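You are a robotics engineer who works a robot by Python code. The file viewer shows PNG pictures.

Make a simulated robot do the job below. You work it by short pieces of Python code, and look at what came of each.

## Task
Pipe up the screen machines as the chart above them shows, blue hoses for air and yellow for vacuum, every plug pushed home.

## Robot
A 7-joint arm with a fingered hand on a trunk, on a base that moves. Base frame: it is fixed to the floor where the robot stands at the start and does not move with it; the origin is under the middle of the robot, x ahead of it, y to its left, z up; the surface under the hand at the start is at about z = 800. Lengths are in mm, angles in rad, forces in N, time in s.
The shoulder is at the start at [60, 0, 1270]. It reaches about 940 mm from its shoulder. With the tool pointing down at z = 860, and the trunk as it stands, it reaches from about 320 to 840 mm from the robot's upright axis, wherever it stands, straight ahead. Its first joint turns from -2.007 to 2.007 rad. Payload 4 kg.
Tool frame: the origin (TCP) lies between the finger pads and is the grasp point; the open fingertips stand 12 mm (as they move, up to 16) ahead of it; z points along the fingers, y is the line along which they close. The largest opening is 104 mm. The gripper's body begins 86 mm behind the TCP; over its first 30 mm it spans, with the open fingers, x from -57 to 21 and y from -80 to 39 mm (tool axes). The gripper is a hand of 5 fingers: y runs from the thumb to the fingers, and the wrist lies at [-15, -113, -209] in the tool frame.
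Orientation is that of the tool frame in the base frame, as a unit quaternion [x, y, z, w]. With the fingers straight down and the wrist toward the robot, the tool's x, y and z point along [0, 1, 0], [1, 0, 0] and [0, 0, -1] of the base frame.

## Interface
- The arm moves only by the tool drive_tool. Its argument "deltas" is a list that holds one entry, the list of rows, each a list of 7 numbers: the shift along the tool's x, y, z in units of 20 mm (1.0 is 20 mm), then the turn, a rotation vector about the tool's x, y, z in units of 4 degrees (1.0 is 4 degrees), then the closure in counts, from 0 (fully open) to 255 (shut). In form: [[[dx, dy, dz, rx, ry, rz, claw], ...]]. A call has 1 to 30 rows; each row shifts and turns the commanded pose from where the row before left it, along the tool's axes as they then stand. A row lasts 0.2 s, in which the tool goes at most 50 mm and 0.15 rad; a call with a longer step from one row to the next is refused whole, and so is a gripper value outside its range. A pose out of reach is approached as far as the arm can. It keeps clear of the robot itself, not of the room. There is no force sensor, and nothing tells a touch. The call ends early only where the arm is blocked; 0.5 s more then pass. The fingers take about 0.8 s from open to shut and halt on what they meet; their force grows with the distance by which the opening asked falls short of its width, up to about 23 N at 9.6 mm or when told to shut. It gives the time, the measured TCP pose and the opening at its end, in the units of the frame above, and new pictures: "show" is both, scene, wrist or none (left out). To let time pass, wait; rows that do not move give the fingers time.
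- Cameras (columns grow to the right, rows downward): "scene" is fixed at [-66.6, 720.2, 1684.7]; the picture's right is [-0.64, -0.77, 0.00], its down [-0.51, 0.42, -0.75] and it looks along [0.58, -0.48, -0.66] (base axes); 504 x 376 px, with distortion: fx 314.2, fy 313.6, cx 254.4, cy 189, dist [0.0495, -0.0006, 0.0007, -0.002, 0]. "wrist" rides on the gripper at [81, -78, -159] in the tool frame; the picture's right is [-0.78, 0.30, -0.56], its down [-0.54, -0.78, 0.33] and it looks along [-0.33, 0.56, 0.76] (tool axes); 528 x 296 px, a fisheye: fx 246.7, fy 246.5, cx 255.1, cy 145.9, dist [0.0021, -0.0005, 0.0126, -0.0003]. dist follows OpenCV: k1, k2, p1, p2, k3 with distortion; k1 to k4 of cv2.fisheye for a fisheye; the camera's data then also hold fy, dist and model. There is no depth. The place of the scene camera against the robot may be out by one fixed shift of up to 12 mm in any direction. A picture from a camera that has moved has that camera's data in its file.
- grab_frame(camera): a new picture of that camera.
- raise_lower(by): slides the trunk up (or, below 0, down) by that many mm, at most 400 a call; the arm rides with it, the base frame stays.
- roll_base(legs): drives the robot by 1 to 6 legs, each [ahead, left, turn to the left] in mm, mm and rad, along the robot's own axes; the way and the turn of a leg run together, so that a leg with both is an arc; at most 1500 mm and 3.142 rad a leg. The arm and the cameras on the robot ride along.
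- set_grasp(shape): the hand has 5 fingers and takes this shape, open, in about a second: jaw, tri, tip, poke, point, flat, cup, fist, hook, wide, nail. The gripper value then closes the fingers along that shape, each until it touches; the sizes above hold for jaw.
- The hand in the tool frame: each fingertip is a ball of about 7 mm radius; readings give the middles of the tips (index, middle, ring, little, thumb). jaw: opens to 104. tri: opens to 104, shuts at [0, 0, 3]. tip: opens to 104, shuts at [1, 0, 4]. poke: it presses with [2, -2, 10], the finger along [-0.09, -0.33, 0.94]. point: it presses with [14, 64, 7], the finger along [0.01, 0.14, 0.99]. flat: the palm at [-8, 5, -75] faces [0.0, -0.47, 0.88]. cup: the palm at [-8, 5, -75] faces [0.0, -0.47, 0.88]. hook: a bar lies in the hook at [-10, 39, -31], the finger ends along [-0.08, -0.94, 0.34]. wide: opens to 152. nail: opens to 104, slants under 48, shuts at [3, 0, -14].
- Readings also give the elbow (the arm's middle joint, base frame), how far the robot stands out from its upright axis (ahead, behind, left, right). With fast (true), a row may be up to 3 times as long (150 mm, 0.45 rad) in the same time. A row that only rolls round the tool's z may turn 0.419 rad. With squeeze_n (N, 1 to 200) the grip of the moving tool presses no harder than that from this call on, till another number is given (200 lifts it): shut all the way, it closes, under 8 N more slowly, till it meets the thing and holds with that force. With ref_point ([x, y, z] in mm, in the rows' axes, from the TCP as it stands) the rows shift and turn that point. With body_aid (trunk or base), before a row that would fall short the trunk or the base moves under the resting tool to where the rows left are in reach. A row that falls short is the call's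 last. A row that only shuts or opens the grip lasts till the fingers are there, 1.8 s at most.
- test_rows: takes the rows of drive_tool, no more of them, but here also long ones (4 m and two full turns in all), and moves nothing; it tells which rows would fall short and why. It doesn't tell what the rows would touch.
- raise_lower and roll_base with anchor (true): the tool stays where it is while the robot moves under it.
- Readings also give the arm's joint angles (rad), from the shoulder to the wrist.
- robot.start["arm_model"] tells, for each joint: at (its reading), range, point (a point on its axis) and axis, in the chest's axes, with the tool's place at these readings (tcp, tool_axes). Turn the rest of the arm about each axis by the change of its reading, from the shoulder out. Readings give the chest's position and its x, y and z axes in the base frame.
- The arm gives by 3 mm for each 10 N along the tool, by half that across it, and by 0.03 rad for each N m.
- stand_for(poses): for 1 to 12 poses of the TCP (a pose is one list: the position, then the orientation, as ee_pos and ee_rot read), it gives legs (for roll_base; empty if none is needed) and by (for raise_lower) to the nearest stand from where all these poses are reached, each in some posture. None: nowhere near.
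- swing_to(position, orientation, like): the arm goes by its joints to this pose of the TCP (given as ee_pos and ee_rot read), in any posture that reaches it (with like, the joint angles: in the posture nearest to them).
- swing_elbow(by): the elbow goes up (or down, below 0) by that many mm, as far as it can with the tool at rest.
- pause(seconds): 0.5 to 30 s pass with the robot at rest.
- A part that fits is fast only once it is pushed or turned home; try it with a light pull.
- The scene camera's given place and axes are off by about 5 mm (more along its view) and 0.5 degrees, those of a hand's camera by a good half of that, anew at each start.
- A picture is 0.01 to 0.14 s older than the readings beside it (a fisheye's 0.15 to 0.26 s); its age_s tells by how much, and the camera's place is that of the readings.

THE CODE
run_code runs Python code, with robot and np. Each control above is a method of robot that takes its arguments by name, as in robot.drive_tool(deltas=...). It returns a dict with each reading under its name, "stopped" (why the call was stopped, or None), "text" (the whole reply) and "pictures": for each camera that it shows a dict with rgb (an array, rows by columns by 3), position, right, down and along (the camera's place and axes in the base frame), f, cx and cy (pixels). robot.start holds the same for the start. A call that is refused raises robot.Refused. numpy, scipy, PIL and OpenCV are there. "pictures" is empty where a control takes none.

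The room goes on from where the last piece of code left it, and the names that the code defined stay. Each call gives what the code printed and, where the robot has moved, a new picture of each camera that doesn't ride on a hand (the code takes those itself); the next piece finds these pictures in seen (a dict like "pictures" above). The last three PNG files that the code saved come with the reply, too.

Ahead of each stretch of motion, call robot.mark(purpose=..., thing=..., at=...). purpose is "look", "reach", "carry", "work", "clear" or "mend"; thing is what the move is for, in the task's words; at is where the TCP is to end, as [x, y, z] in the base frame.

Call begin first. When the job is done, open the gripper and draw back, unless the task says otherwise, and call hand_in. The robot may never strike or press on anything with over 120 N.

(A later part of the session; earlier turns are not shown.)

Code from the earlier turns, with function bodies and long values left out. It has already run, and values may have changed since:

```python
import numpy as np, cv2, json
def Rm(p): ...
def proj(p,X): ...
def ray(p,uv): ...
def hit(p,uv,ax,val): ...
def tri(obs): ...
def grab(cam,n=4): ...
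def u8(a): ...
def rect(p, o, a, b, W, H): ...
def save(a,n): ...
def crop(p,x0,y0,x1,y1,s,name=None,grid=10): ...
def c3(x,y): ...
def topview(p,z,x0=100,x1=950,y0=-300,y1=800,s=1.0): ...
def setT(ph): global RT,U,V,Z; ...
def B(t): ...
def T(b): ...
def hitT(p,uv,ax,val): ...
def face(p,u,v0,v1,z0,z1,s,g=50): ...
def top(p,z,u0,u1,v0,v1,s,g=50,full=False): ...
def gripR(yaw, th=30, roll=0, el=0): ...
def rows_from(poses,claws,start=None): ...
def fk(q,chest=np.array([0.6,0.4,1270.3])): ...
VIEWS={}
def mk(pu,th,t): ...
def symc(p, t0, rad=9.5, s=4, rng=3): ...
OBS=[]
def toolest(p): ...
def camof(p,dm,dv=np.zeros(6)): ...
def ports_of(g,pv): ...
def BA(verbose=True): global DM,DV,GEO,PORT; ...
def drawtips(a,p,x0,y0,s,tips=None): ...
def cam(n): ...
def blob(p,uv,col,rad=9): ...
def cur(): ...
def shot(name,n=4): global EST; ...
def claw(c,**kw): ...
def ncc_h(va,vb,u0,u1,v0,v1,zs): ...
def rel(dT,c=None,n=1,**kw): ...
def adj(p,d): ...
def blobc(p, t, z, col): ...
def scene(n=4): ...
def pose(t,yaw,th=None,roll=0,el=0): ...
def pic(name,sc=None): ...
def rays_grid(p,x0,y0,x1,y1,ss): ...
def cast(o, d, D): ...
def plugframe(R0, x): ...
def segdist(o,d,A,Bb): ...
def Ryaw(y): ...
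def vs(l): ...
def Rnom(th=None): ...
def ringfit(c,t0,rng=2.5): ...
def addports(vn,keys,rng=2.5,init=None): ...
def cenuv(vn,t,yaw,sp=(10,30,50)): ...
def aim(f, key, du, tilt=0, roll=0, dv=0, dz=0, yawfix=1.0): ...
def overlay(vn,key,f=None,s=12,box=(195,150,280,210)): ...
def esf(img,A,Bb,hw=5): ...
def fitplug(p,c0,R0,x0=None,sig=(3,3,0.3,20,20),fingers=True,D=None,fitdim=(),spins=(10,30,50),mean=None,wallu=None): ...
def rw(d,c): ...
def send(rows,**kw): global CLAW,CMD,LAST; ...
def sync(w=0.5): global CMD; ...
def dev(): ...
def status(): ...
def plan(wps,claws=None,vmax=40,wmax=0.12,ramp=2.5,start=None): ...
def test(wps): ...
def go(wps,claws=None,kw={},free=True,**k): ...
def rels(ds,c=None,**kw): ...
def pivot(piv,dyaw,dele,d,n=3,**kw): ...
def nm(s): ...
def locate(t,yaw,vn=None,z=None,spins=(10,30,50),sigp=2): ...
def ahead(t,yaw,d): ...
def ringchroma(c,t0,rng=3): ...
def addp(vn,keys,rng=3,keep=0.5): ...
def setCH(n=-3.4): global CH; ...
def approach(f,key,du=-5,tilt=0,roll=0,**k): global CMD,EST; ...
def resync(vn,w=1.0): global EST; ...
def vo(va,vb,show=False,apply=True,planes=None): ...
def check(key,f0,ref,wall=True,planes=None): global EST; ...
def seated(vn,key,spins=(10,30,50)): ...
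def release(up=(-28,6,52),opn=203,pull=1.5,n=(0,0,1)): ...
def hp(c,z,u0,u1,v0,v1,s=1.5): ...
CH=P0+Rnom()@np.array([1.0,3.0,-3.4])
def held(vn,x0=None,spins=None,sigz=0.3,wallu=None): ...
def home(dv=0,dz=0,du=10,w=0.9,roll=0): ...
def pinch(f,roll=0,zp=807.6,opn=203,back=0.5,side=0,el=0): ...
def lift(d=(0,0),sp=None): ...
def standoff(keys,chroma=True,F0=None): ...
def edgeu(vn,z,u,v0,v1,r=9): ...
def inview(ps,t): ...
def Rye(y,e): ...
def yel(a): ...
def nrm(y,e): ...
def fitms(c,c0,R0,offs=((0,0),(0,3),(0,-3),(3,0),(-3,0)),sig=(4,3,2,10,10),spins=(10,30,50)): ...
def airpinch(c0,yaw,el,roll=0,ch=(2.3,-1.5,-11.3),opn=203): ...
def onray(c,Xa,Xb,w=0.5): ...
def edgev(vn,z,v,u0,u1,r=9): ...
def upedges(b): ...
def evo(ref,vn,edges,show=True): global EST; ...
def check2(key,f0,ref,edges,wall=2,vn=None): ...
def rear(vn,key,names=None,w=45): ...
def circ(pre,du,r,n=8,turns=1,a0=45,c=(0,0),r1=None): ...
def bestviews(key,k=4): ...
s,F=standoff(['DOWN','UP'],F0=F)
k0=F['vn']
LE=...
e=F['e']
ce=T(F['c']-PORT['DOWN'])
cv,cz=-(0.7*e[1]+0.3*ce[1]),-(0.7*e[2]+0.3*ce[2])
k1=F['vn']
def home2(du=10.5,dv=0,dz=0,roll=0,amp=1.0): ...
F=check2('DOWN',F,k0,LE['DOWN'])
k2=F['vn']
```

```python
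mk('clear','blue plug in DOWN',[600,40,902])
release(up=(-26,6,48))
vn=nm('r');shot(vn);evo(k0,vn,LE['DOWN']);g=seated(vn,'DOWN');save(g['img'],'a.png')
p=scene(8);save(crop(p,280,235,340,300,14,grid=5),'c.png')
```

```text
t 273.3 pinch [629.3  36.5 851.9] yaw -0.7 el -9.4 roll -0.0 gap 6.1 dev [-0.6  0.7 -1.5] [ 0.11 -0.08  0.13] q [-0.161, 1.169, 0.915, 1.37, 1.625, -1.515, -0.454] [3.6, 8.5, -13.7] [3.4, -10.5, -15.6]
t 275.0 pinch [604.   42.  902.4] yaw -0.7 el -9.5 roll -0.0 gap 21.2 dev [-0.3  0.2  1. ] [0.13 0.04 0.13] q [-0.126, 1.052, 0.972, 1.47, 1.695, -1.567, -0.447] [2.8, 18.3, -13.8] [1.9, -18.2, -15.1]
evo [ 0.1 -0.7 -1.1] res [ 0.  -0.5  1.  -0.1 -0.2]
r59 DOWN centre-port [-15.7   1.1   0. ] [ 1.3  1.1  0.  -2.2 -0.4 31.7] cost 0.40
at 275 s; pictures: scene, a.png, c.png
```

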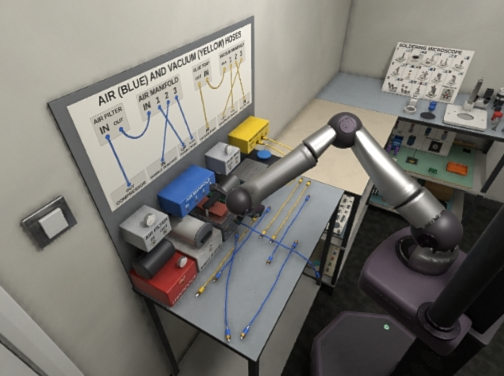

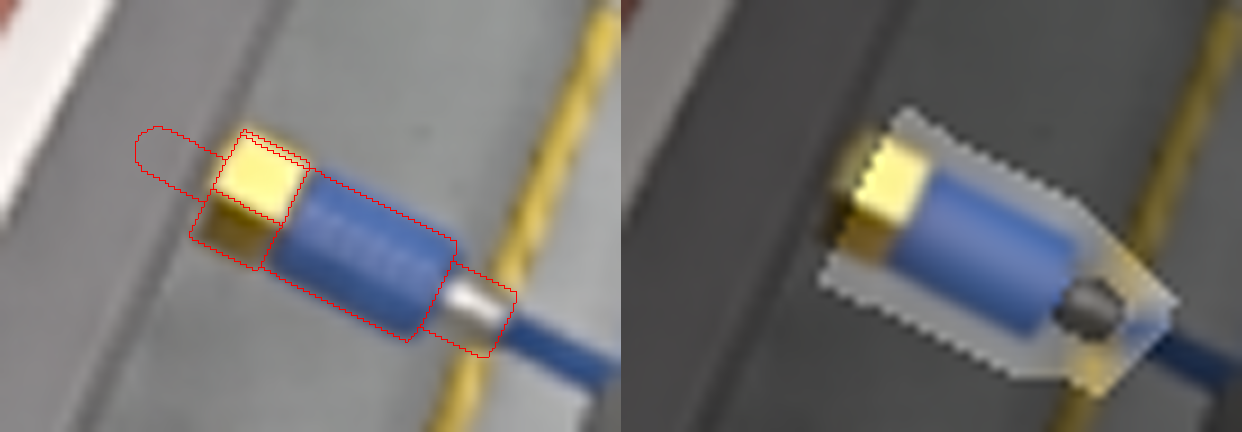

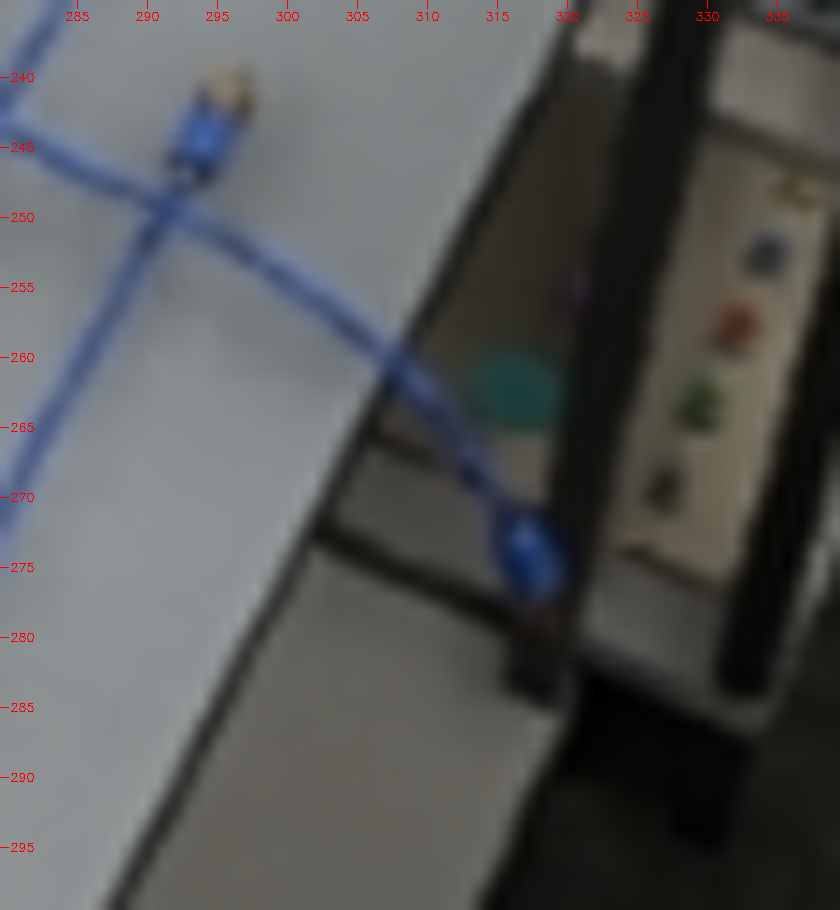

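```python
ec=hitT(p,(307.5,260.5),2,803);cp=hitT(p,(317.3,274.3),1,ec[1]);print(ec.round(1),cp.round(1))
def toDangle(cp,first,yaw=-178,el=-57,gap=25):
    v=cp[1];n=nrm(yaw,el)
    W=first+[pose([430,v+10,895],-75,el=-8),pose([368,v+8,862],-125,el=-15),pose([cp[0]+2,v+2,cp[2]+72],-160,el=-38),pose(cp+gap*n,yaw,el=el)]
    go(W,[203]*len(W),vmax=36,wmax=0.14)
def seeDangle(cp,uvs,yaw=-178,el=-57):
    vn=nm('h');c=shot(vn);crop(c,130,110,350,270,5,'b.png',grid=20)
    f=fitms(c,B(cp),Rye(yaw,el),offs=[(x,y) for x in (-4,0,4) for y in (-6,-2,2,6)],sig=(4,4,3,8,8),spins=(30,))
    f=fitplug(c,f['c'],Rye(yaw,el),sig=(3,3,3,8,8),spins=(10,30,50));X,e=tri([(p,uvs),(c,proj(c,f['c']))])
    print(T(f['c']).round(1),np.round(yel(f['a']),1),'cost %.2f'%f['cost'],f['sd'].round(1),'tri',T(X).round(1),e);save(f['img'],'a.png');f['X']=X;f['cam']=c;return f
mk('reach','second plug of the blue hose',cp)
toDangle(cp,[pose([510,42,905],-25,el=-8)])
f2=seeDangle(cp,(317.3,274.3))
```

```text
[355.   43.7 803. ] [313.8  43.7 752.8]
t 281.9 pinch [292.3  44.4 765.1] yaw -177.7 el -56.9 roll 0.2 gap 21.2 dev [-0.5  1.5 -1.3] [-0.19  0.12  0.05] q [0.588, 1.15, 0.463, 2.553, 2.281, 0.583, 1.34] [2.8, 18.3, -13.8] [1.9, -18.2, -15.1]
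[311.7  47.4 752.2] [-177.1  -59.8] cost 0.03 [0.4 0.6 1.1 2.3 4.9 3.8] tri [312.4  46.  753.4] [array([0.2, 0.6]), array([1., 2.])]
at 282 s; pictures: scene, b.png, a.png
```

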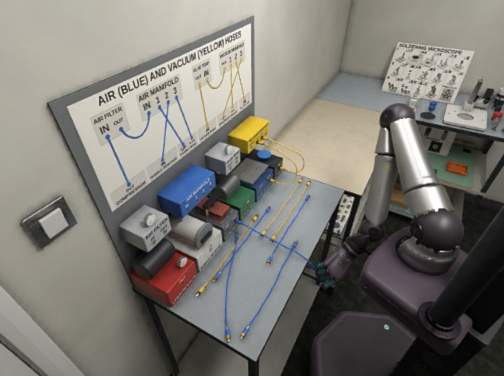

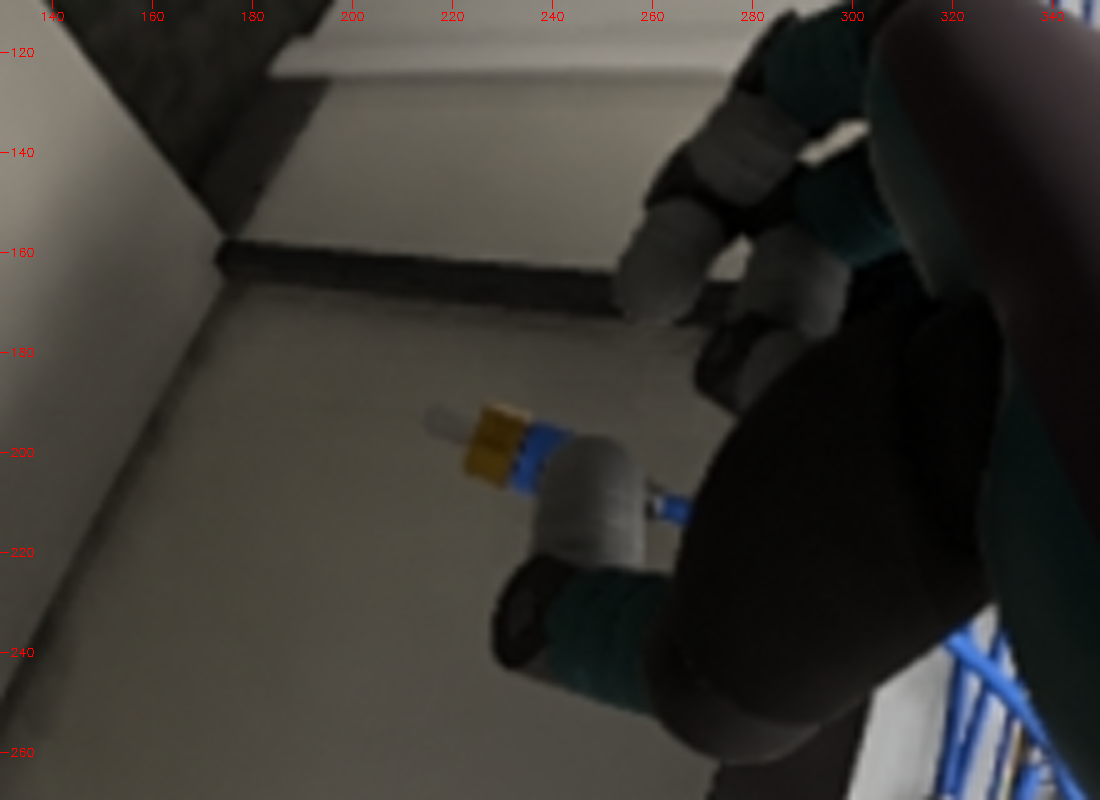

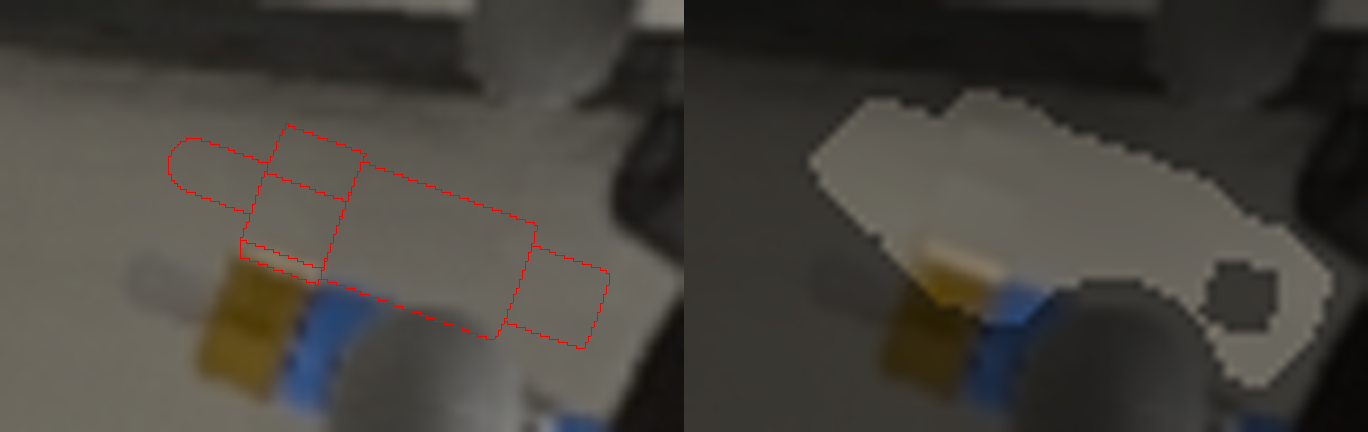

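```python
def nutinit(c,c0,R0,rng=16):
    uv=proj(c,c0+R0[:,0]*12.9);I=c['rgb'].astype(np.float32);g=(I[...,0]-I[...,2])/(I.sum(2)+30)
    a=proj(c,c0+R0[:,0]*13.9)-uv;sc=np.linalg.norm(a);a/=sc;b=np.array([-a[1],a[0]]);best=(-9,None)
    from scipy.ndimage import map_coordinates
    S=np.array([(s_,t_) for s_ in (-2.5,0,2.5) for t_ in (-4,-2,0,2,4)]);O=np.array([(6.5,t_) for t_ in (-5,-4,0,4,5)]+[(s_,t_) for s_ in (-2,2) for t_ in (-8.5,8.5)])
    for dx in range(-rng,rng+1):
        for dy in range(-rng,rng+1):
            q=uv+[dx,dy];f_=lambda P:map_coordinates(g,(q+sc*(P[:,:1]*a+P[:,1:]*b)).T[::-1],order=1).mean()
            v=f_(S)-f_(O)
            if v>best[0]: best=(v,np.array([dx,dy]))
    r=ray(c,proj(c,c0)+best[1]);return c['position']+r/np.linalg.norm(r)*np.linalg.norm(c0-c['position']),best
def fitfree(c,c0,yaw,el,sig=(3,3,3,8,8)):
    X0,b=nutinit(c,c0,Rye(yaw,el));f=fitplug(c,X0,Rye(yaw,el),sig=sig,spins=(10,30,50));f['cam']=c
    print('init',np.round(b[0],2),b[1],'fit',T(f['c']).round(1),np.round(yel(f['a']),1),'cost %.2f'%f['cost'],f['sd'].round(1));save(f['img'],'a.png');return f
c2=f2['cam'];f2=fitfree(c2,B(cp),-178,-57);X,e=tri([(p,(317.3,274.3)),(c2,proj(c2,f2['c']))]);print(T(X).round(1),e)
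```

```text
init 0.28 [-6  9] fit [315.5  36.  750.4] [175.9 -60.7] cost 0.11 [0.2 0.3 0.7 1.2 2.4 3. ]
[315.9  38.2 748.2] [array([-0.2, -0.7]), array([-1.2, -2.5])]
at 282 s; pictures: a.png
```

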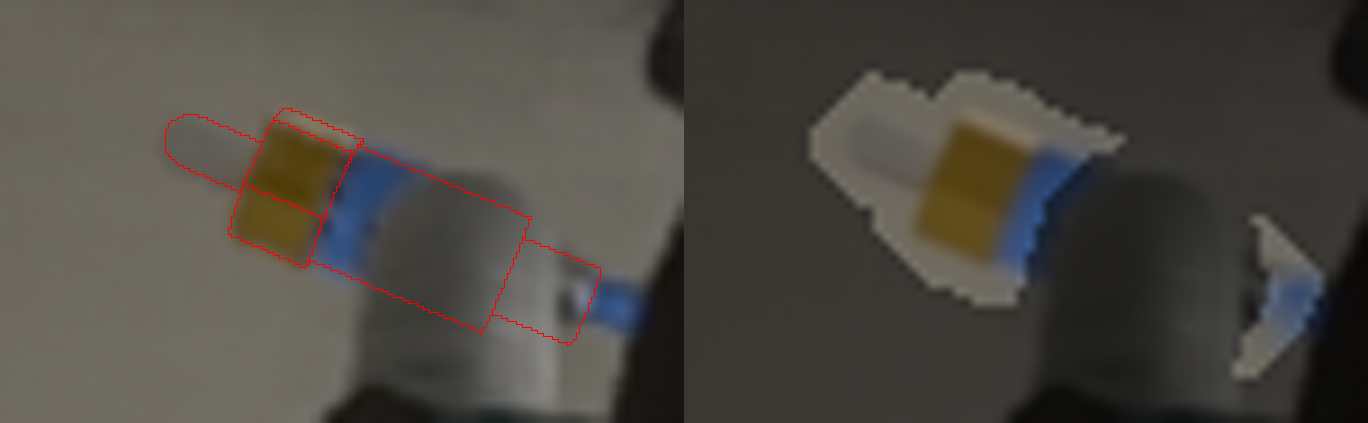

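```python
c0=onray(c2,f2['c'],X,0.3);airpinch(c0,-181,-59,ch=(2.3,-1.5,-10.8))
vn=nm('c');cc=shot(vn);g=fitfree(cc,c0,-181,-59,sig=(3,2,2,6,6));tp,tR=cc['tool2'];print((tR.T@(g['c']-tp)).round(1))
```

```text
t 283.1 pinch [314.3  39.4 753.2] yaw 178.7 el -58.7 roll -0.3 gap 21.2 dev [0.4 1.1 0.7] [0.29 0.26 0.12] q [0.572, 1.201, 0.456, 2.503, 2.309, 0.637, 1.326] [2.8, 18.3, -13.8] [1.9, -18.2, -15.1]
init 0.3 [-1  1] fit [316.7  36.3 749.8] [-179.7  -63.1] cost 0.13 [0.2 0.2 0.5 1.  1.9 3.3]
[ 2.7 -2.4 -8.6]
at 283 s; pictures: scene, a.png
```

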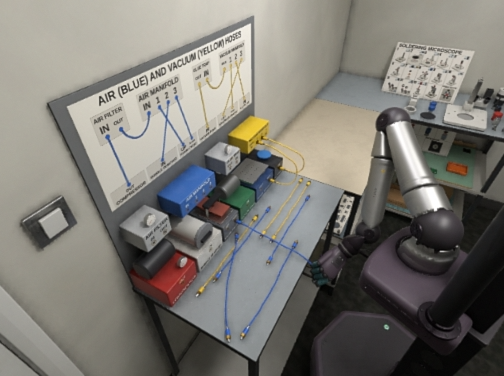

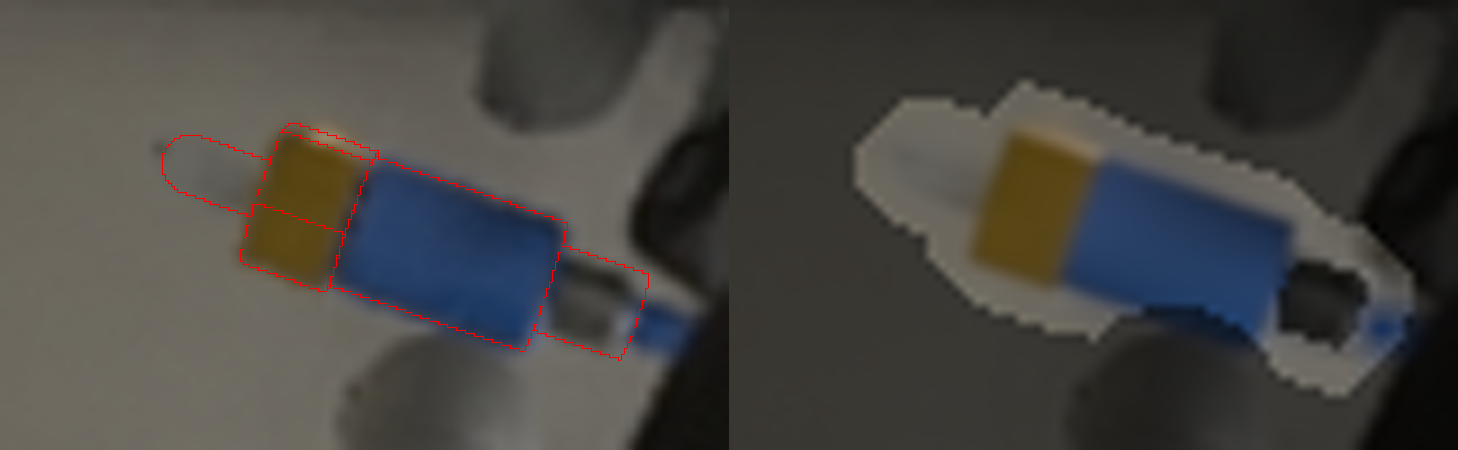

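```python
def airclose(g,target=(2.4,-1.8,-11.8)):
    tp,tR=g['cam']['tool2'];d=T(tR@(tR.T@(g['c']-tp)-np.array(target)));print('shift',d.round(1))
    if np.linalg.norm(d)>0.8: rels([d,[0,0,0]],c=[205,215],squeeze_n=5)
    claw(255,squeeze_n=5)
    vn=nm('c');shot(vn);F=held(vn,np.r_[0,-.5,0,2,0,g['x'][5]],sigz=0.6);save(F['img'],'a.png');return F
F=airclose(g)
```

```text
shift [ 1.6 -0.6 -2.8]
t 284.4 pinch [316.8  38.7 750.5] yaw 178.9 el -58.9 roll -0.1 gap 17.1 dev [1.2 1.  0.8] [0.15 0.14 0.1 ] q [0.572, 1.208, 0.454, 2.494, 2.304, 0.634, 1.328] [2.9, 16.6, -13.9] [1.1, -15.1, -15.2]
t 285.7 pinch [316.9  38.8 750.5] yaw 178.9 el -58.9 roll -0.1 gap 8.4 dev [1.3 1.1 0.8] [0.15 0.14 0.1 ] q [0.572, 1.208, 0.454, 2.494, 2.304, 0.634, 1.328] [4.2, 10.4, -13.9] [2.6, -12.8, -16.0]
c62 x [-0.3 -1.5  1.   2.9 -3.7 34.9] sd [1.1 2.3] cost 0.12 tip [306.4  35.6 726.1] centre [318.3  36.6 749.1] yaw -175.0 el -62.5
at 286 s; pictures: scene, a.png
```

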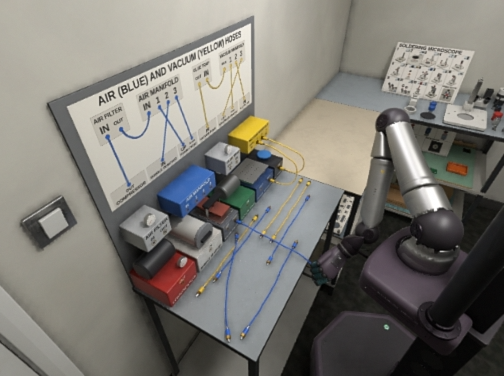

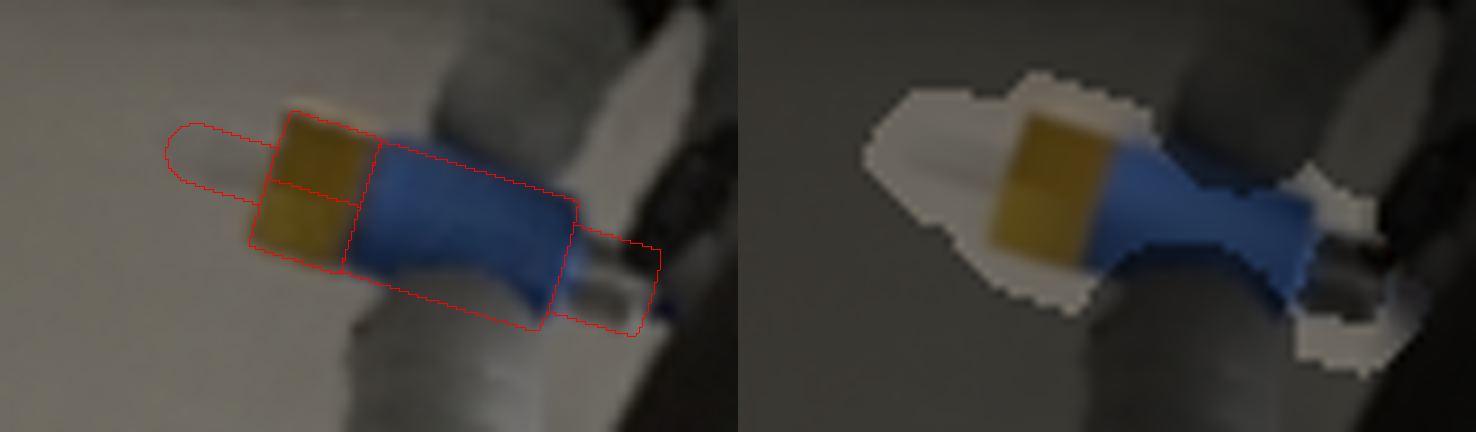

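```python
sync(1.0)
mk('carry','blue hose plug to air manifold port 3',[630,74,1017])
go([pose([320,38,785],-181,el=-42),pose([346,35,860],-170,el=-10),pose([400,18,940],-130),pose([460,12,990],-90),pose([525,40,1018],-45),pose([590,68,1019],-10),pose([630,74,1017],-1,el=-3)],kw=dict(squeeze_n=20),vmax=30,wmax=0.13,ramp=3)
s,F=standoff(['M3','M2','M1'],chroma=True,F0=F)
```

```text
t 294.2 pinch [ 627.9   70.3 1017.5] yaw -1.3 el -2.8 roll -0.3 gap 5.9 dev [-2.1 -3.7  0.5] [-0.28 -0.21 -0.3 ] q [-0.257, 0.829, 0.866, 1.34, 1.857, -1.578, -0.543] [4.3, 9.1, -14.1] [3.3, -12.1, -16.0]
s63 M3 0.89 [1.9 2.1]; M2 0.86 [ 0.9 -1.7]; M1 0.54 [ 0.5 -1.7]
None [] [ 645.3  848.9  706.1 1012.8]
s63 x [ 0.3 -1.5  0.3  3.9  0.4 25.6] sd [0.4 0.6] cost 0.47 tip [ 655.3   73.1 1013.1] centre [ 629.4   71.9 1014.2] yaw 2.7 el -2.4
at 294 s; pictures: scene, b.png, a.png
```

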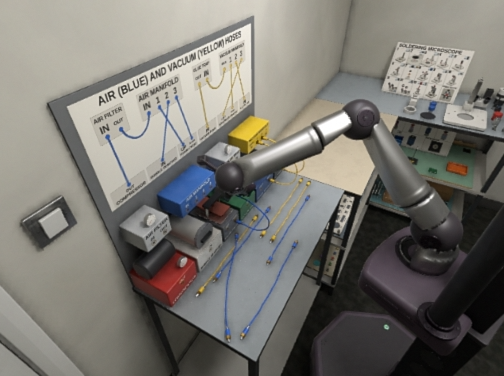

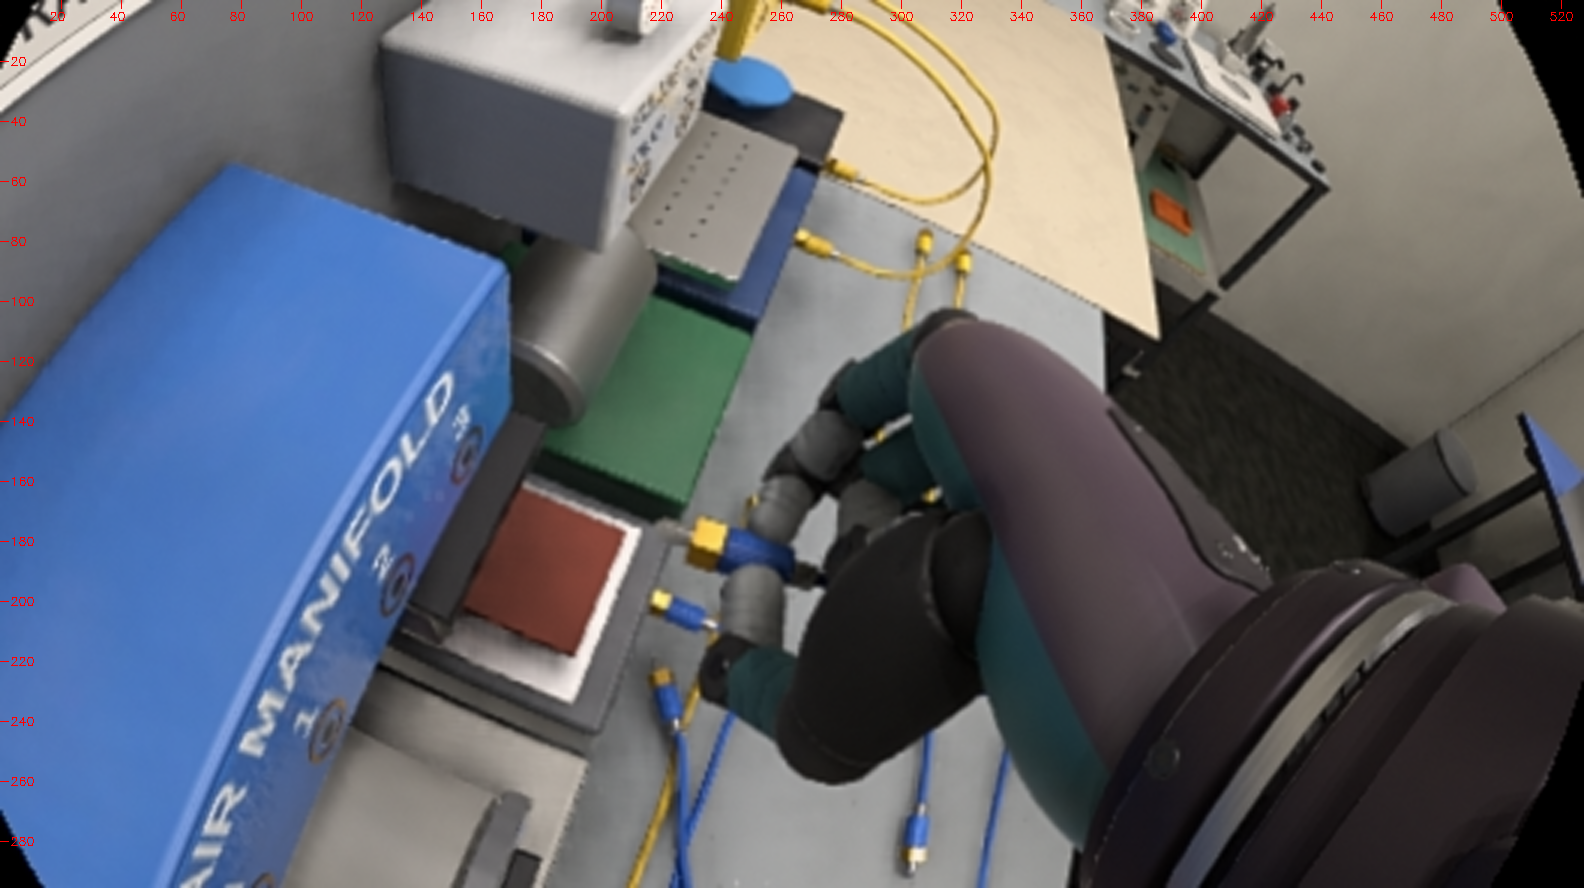

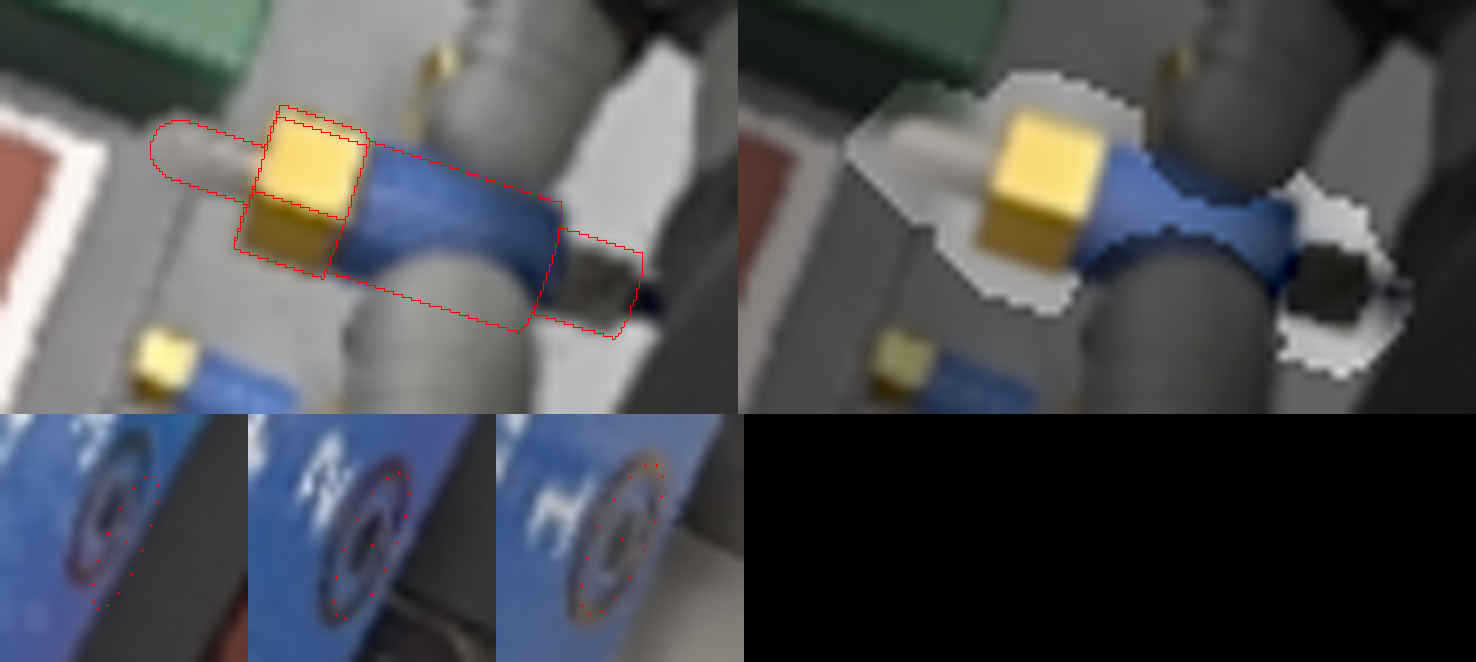

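```python
def reports(s,keys,F,chroma=False,rng=3):
    k=(addp if chroma else addports)(s,keys,rng=rng);BA(False);setT(GEO[0]);c=cam(s)
    print(T(DV[s][:3]).round(1) if s in DV else None,[(o[1],(o[2]-proj(c,PORT[o[1]])).round(1).tolist()) for o in OBS if o[0]==s],GEO[1:].round(1))
    x=F['x'];f=held(s,x);save(vs([f['img'],cv2.resize(k,None,fx=1.6,fy=1.6)]),'a.png');resync(s);return f
F=reports(s,['M3','M2','M1'],F)
```

```text
s63 M3 0.36 [-0.1 -1.9]; M2 0.22 [ 0. -2.]; M1 0.57 [-0.2 -1.5]
[-0.5  0.9 -0.3] [('M3', [-0.1, -0.2]), ('M2', [0.1, -0.1])] [ 645.3  848.8  706.1 1012.8]
s63 x [ 0.  -1.6  0.   3.2 -0.4 25.5] sd [0.4 0.6] cost 0.46 tip [ 654.6   73.7 1012.2] centre [ 628.6   72.9 1013.7] yaw 1.9 el -3.3
at 294 s; pictures: a.png
```

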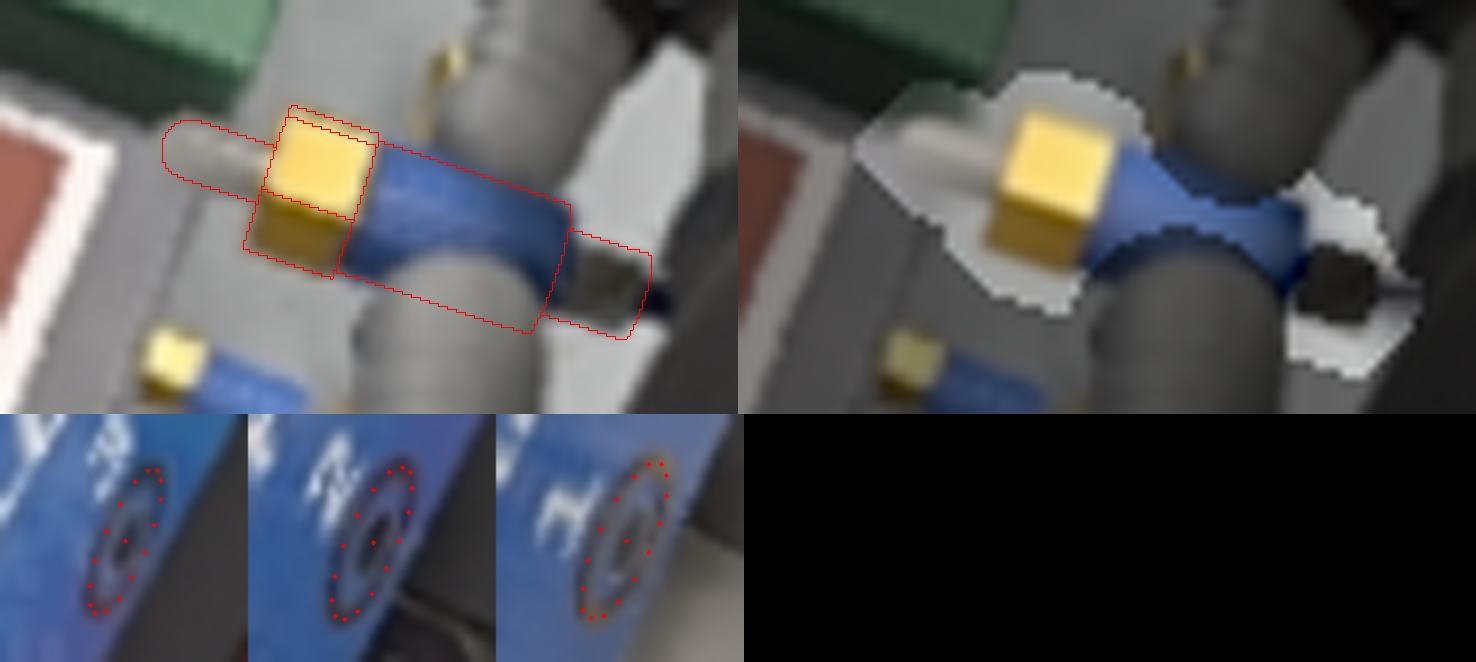

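```python
def held2(vn,x0,spins=None,wallu=None,sy=0.3,sz=1.3,quiet=False):
    c=cam(vn);tp,tR=c['tool2'];tips=VIEWS[vn]['tips'];ym=-((tips[0][1]+tips[4][1])/2+2.0)
    f=fitplug(c,tp+tR@CH,tR@Rnom(),x0=x0,spins=spins or (x0[5],),sig=(3,sy,sz,3,12),wallu=wallu,mean=[0,ym,0,2,5])
    f['tipt']=tR.T@(f['tip']-tp);f['at']=tR.T@f['a'];f['ct']=tR.T@(f['c']-tp)
    print(vn,'ym %.1f'%ym,'x',f['x'].round(1),'sd',f['sd'][:5].round(1),'cost %.2f'%f['cost']);return f
for vn_,x_ in [(s,F['x']),('s55',np.r_[.6,-.5,0,.9,9.4,24]),('k56',np.r_[.6,-.5,0,.9,9.4,24]),('s22',np.r_[.8,0,0,1.8,13,21]),('k23',np.r_[.8,0,0,1.8,13,21]),('s31',np.r_[1.3,1,0,2,9,43]),('k32',np.r_[1.3,1,0,2,9,43])]:
    held2(vn_,x_);held2(vn_,x_,sy=3,sz=3)
```

```text
s63 ym -0.5 x [ 0.2 -0.8  1.3  3.2  1.3 26.1] sd [0.1 0.1 0.3 0.4 0.7] cost 0.46
s63 ym -0.5 x [ 0.1 -1.2  0.5  3.   0.6 25.8] sd [0.1 0.1 0.2 0.4 0.6] cost 0.45
s55 ym -0.2 x [ 0.6 -0.3  0.2  1.1 10.2 24.4] sd [0.1 0.1 0.3 0.4 0.6] cost 0.44
s55 ym -0.2 x [ 0.5 -0.4 -0.1  1.1 10.1 24.1] sd [0.1 0.2 0.3 0.4 0.7] cost 0.44
k56 ym -0.2 x [ 0.3 -0.4 -0.5  0.7  8.1 26.3] sd [0.1 0.2 0.3 0.4 0.6] cost 0.46
k56 ym -0.2 x [ 0.3 -0.8 -1.2  0.9  8.3 25.9] sd [0.1 0.2 0.3 0.4 0.7] cost 0.46
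s22 ym -0.0 x [ 0.6  0.1 -0.5  1.3 14.  21.7] sd [0.1 0.1 0.3 0.4 0.6] cost 0.34
s22 ym -0.0 x [ 0.5 -0.  -0.6  1.2 13.5 21.7] sd [0.1 0.2 0.3 0.4 0.6] cost 0.33
k23 ym -0.0 x [ 0.6 -0.2 -0.2  1.1 11.5 20.1] sd [0.1 0.1 0.3 0.3 0.5] cost 0.38
k23 ym -0.0 x [ 0.6 -0.6 -1.   1.2 11.7 19.2] sd [0.1 0.1 0.2 0.4 0.6] cost 0.38
s31 ym 0.9 x [ 1.1  1.2  0.1  1.3  8.9 43.5] sd [0.  0.1 0.2 0.3 0.5] cost 0.66
s31 ym 0.9 x [ 1.1  1.8  1.3  1.4  9.4 43.4] sd [0.  0.1 0.3 0.3 0.5] cost 0.66
k32 ym 0.7 x [ 0.8  1.1 -0.  -0.1  5.  44.4] sd [0.  0.1 0.2 0.2 0.5] cost 0.60
k32 ym 0.7 x [ 0.8  1.3  0.4 -0.3  4.8 44.4] sd [0.  0.1 0.2 0.3 0.6] cost 0.60
at 294 s; pictures: none, as the robot has not moved
```

```python
def held(vn,x0=None,spins=None,sigz=0.9,wallu=None):
    c=cam(vn);tp,tR=c['tool2'];tips=VIEWS[vn]['tips'];ym=-((tips[0][1]+tips[4][1])/2+2.0)
    x0=np.r_[0,0,0,2,5,30] if x0 is None else x0
    f=fitplug(c,tp+tR@CH,tR@Rnom(),x0=x0,spins=spins or (x0[5],),sig=(3,0.3,sigz,2.0,12),wallu=wallu,mean=[0,ym,0,1.6,5])
    f['tipt']=tR.T@(f['tip']-tp);f['at']=tR.T@f['a'];f['ct']=tR.T@(f['c']-tp)
    a=T(f['a']);print(vn,'x',f['x'].round(1),'ym %.1f'%ym,'cost %.2f'%f['cost'],'tip',T(f['tip']).round(1),'centre',T(f['c']).round(1),'yaw %.1f el %.1f'%(np.degrees(np.arctan2(a[1],a[0])),np.degrees(np.arcsin(a[2]))))
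    return f
F=held(s,np.r_[.2,-.8,1.3,3,1,26])
mk('work','push the blue plug into air manifold port 3',[689,74,1016])
approach(F,'M3',du=-5.5)
AE=[('u',1057,706,60,130),('v',1057,49,712,745),('v',1057,-13,712,745),('v',997,-13,712,745),('v',1057,-113,712,745),('u',1057,706,-100,-25)]
F=check2('M3',F,s,AE);k0=F['vn'];crop(cam(k0),0,0,528,296,2,'b.png',grid=20)
```

```text
s63 x [ 0.  -0.8  1.5  3.   0.1 25.9] ym -0.5 cost 0.47 tip [ 654.7   74.4 1013.8] centre [ 628.7   73.6 1015.1] yaw 1.8 el -2.8
t 295.7 pinch [ 673.8   74.9 1013.5] yaw -2.9 el -0.0 roll 0.1 gap 5.9 dev [ 0.4  0.4 -1.2] [ 0.15 -0.05  0.13] q [-0.321, 0.922, 0.822, 1.162, 1.803, -1.576, -0.569] [4.3, 9.1, -14.1] [3.3, -12.1, -16.0]
evo [-1.  -1.6 -0.9] res [-0.8 -0.5 -0.8  0.3  3.1  0.7]
k64 x [ 0.1 -0.6  1.7  2.8 -0.1 26.5] ym -0.5 cost 0.42 tip [ 699.4   76.7 1010.7] centre [ 673.4   76.7 1010.8] yaw -0.1 el -0.1
   tip-port [-6.7  0.  -2.1] centre-port [-32.7   0.   -2. ] dev [-1.3 -0.3 -1.9]
at 296 s; pictures: scene, a.png, b.png
```

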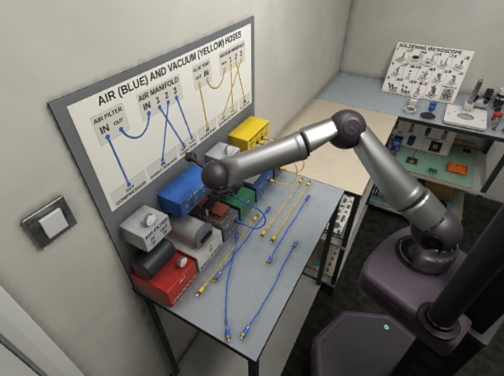

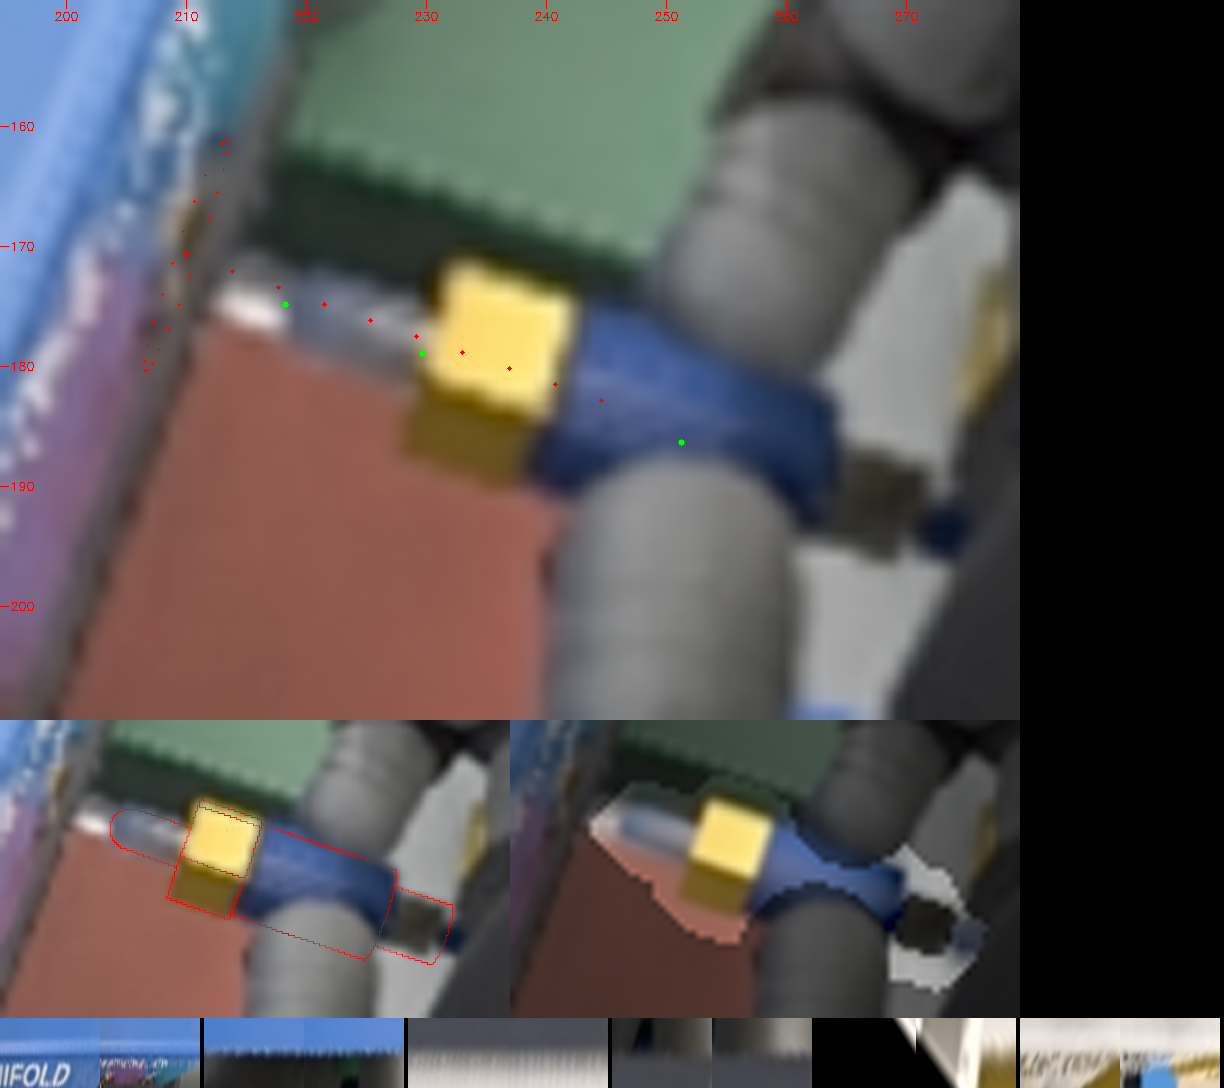

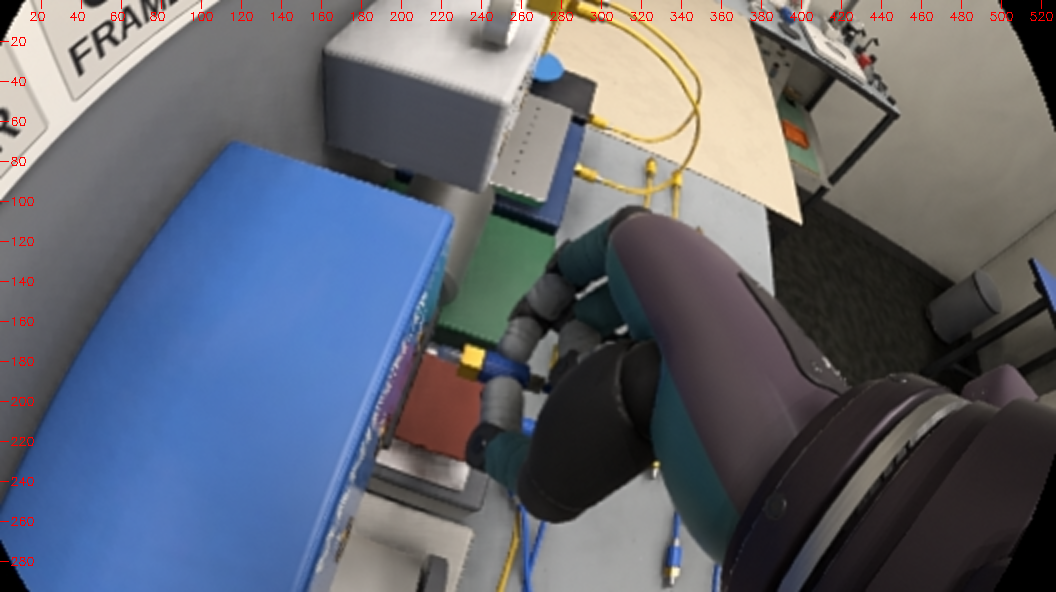

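```python
AE=[('u',1057,706,60,130),('v',1057,49,712,745),('v',1057,-13,712,745),('v',997,-13,712,745),('u',1057,706,-60,-20),('v',878,120,650,690),('v',878,-111,650,690),('u',878,646,-100,-20)]
F=check2('M3',F,s,AE,vn=k0)
def start(F,key,lead=0.6,roll=0,lim=3):
    e=F['e'];ce=T(F['c']-PORT[key]);cv,cz=-(0.7*e[1]+0.3*ce[1]),-(0.7*e[2]+0.3*ce[2]);print('corr %.1f %.1f'%(cv,cz))
    assert abs(cv)<lim and abs(cz)<lim
    r=np.radians(-roll);rest=-e[0]+5.5-1
    rels([[1,cv,cz],[rest*.3,0,0],[rest*.4,0,0],[rest*.3,lead*np.cos(r),-lead*np.sin(r)],[0,0,0]])
start(F,'M3')
F=check2('M3',F,k0,AE);k1=F['vn'];rear(k1,'M3',[k0,k1])
```

```text
evo [-1.5 -1.4 -0.2] res [ 0.2  0.2  0.2  1.   1.1 -0.5 -0.7 -6.8]
k64 x [-0.1 -0.7  1.4  1.9 -1.9 26.4] ym -0.5 cost 0.44 tip [ 698.7   76.4 1010.3] centre [ 672.7   76.8 1011.2] yaw -0.9 el -2.0
   tip-port [-7.4 -0.3 -2.5] centre-port [-33.4   0.1  -1.6] dev [-1.9 -0.1 -1.2]
corr 0.2 2.2
t 296.9 pinch [ 683.1   74.7 1017. ] yaw -3.0 el -0.0 roll 0.2 gap 5.9 dev [-3.3 -0.8  0.4] [ 0.13 -0.04 -0.02] q [-0.34, 0.948, 0.813, 1.101, 1.794, -1.587, -0.602] [4.3, 9.1, -14.1] [2.3, -10.7, -16.5]
evo [2.7 0.9 0.2] res [  3.4   0.2  -0.2  -0.1   0.1  -0.2   0.5 -18. ]
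k65 x [-1.3 -1.5 -0.2  0.1 -4.2 27. ] ym -1.2 cost 0.52 tip [ 709.4   75.2 1011.1] centre [ 683.5   76.5 1013.1] yaw -2.8 el -4.3
   tip-port [ 3.3 -1.5 -1.7] centre-port [-22.6  -0.2   0.3] dev [-2.7 -0.5  0.1]
at 297 s; pictures: scene, a.png, b.png
```

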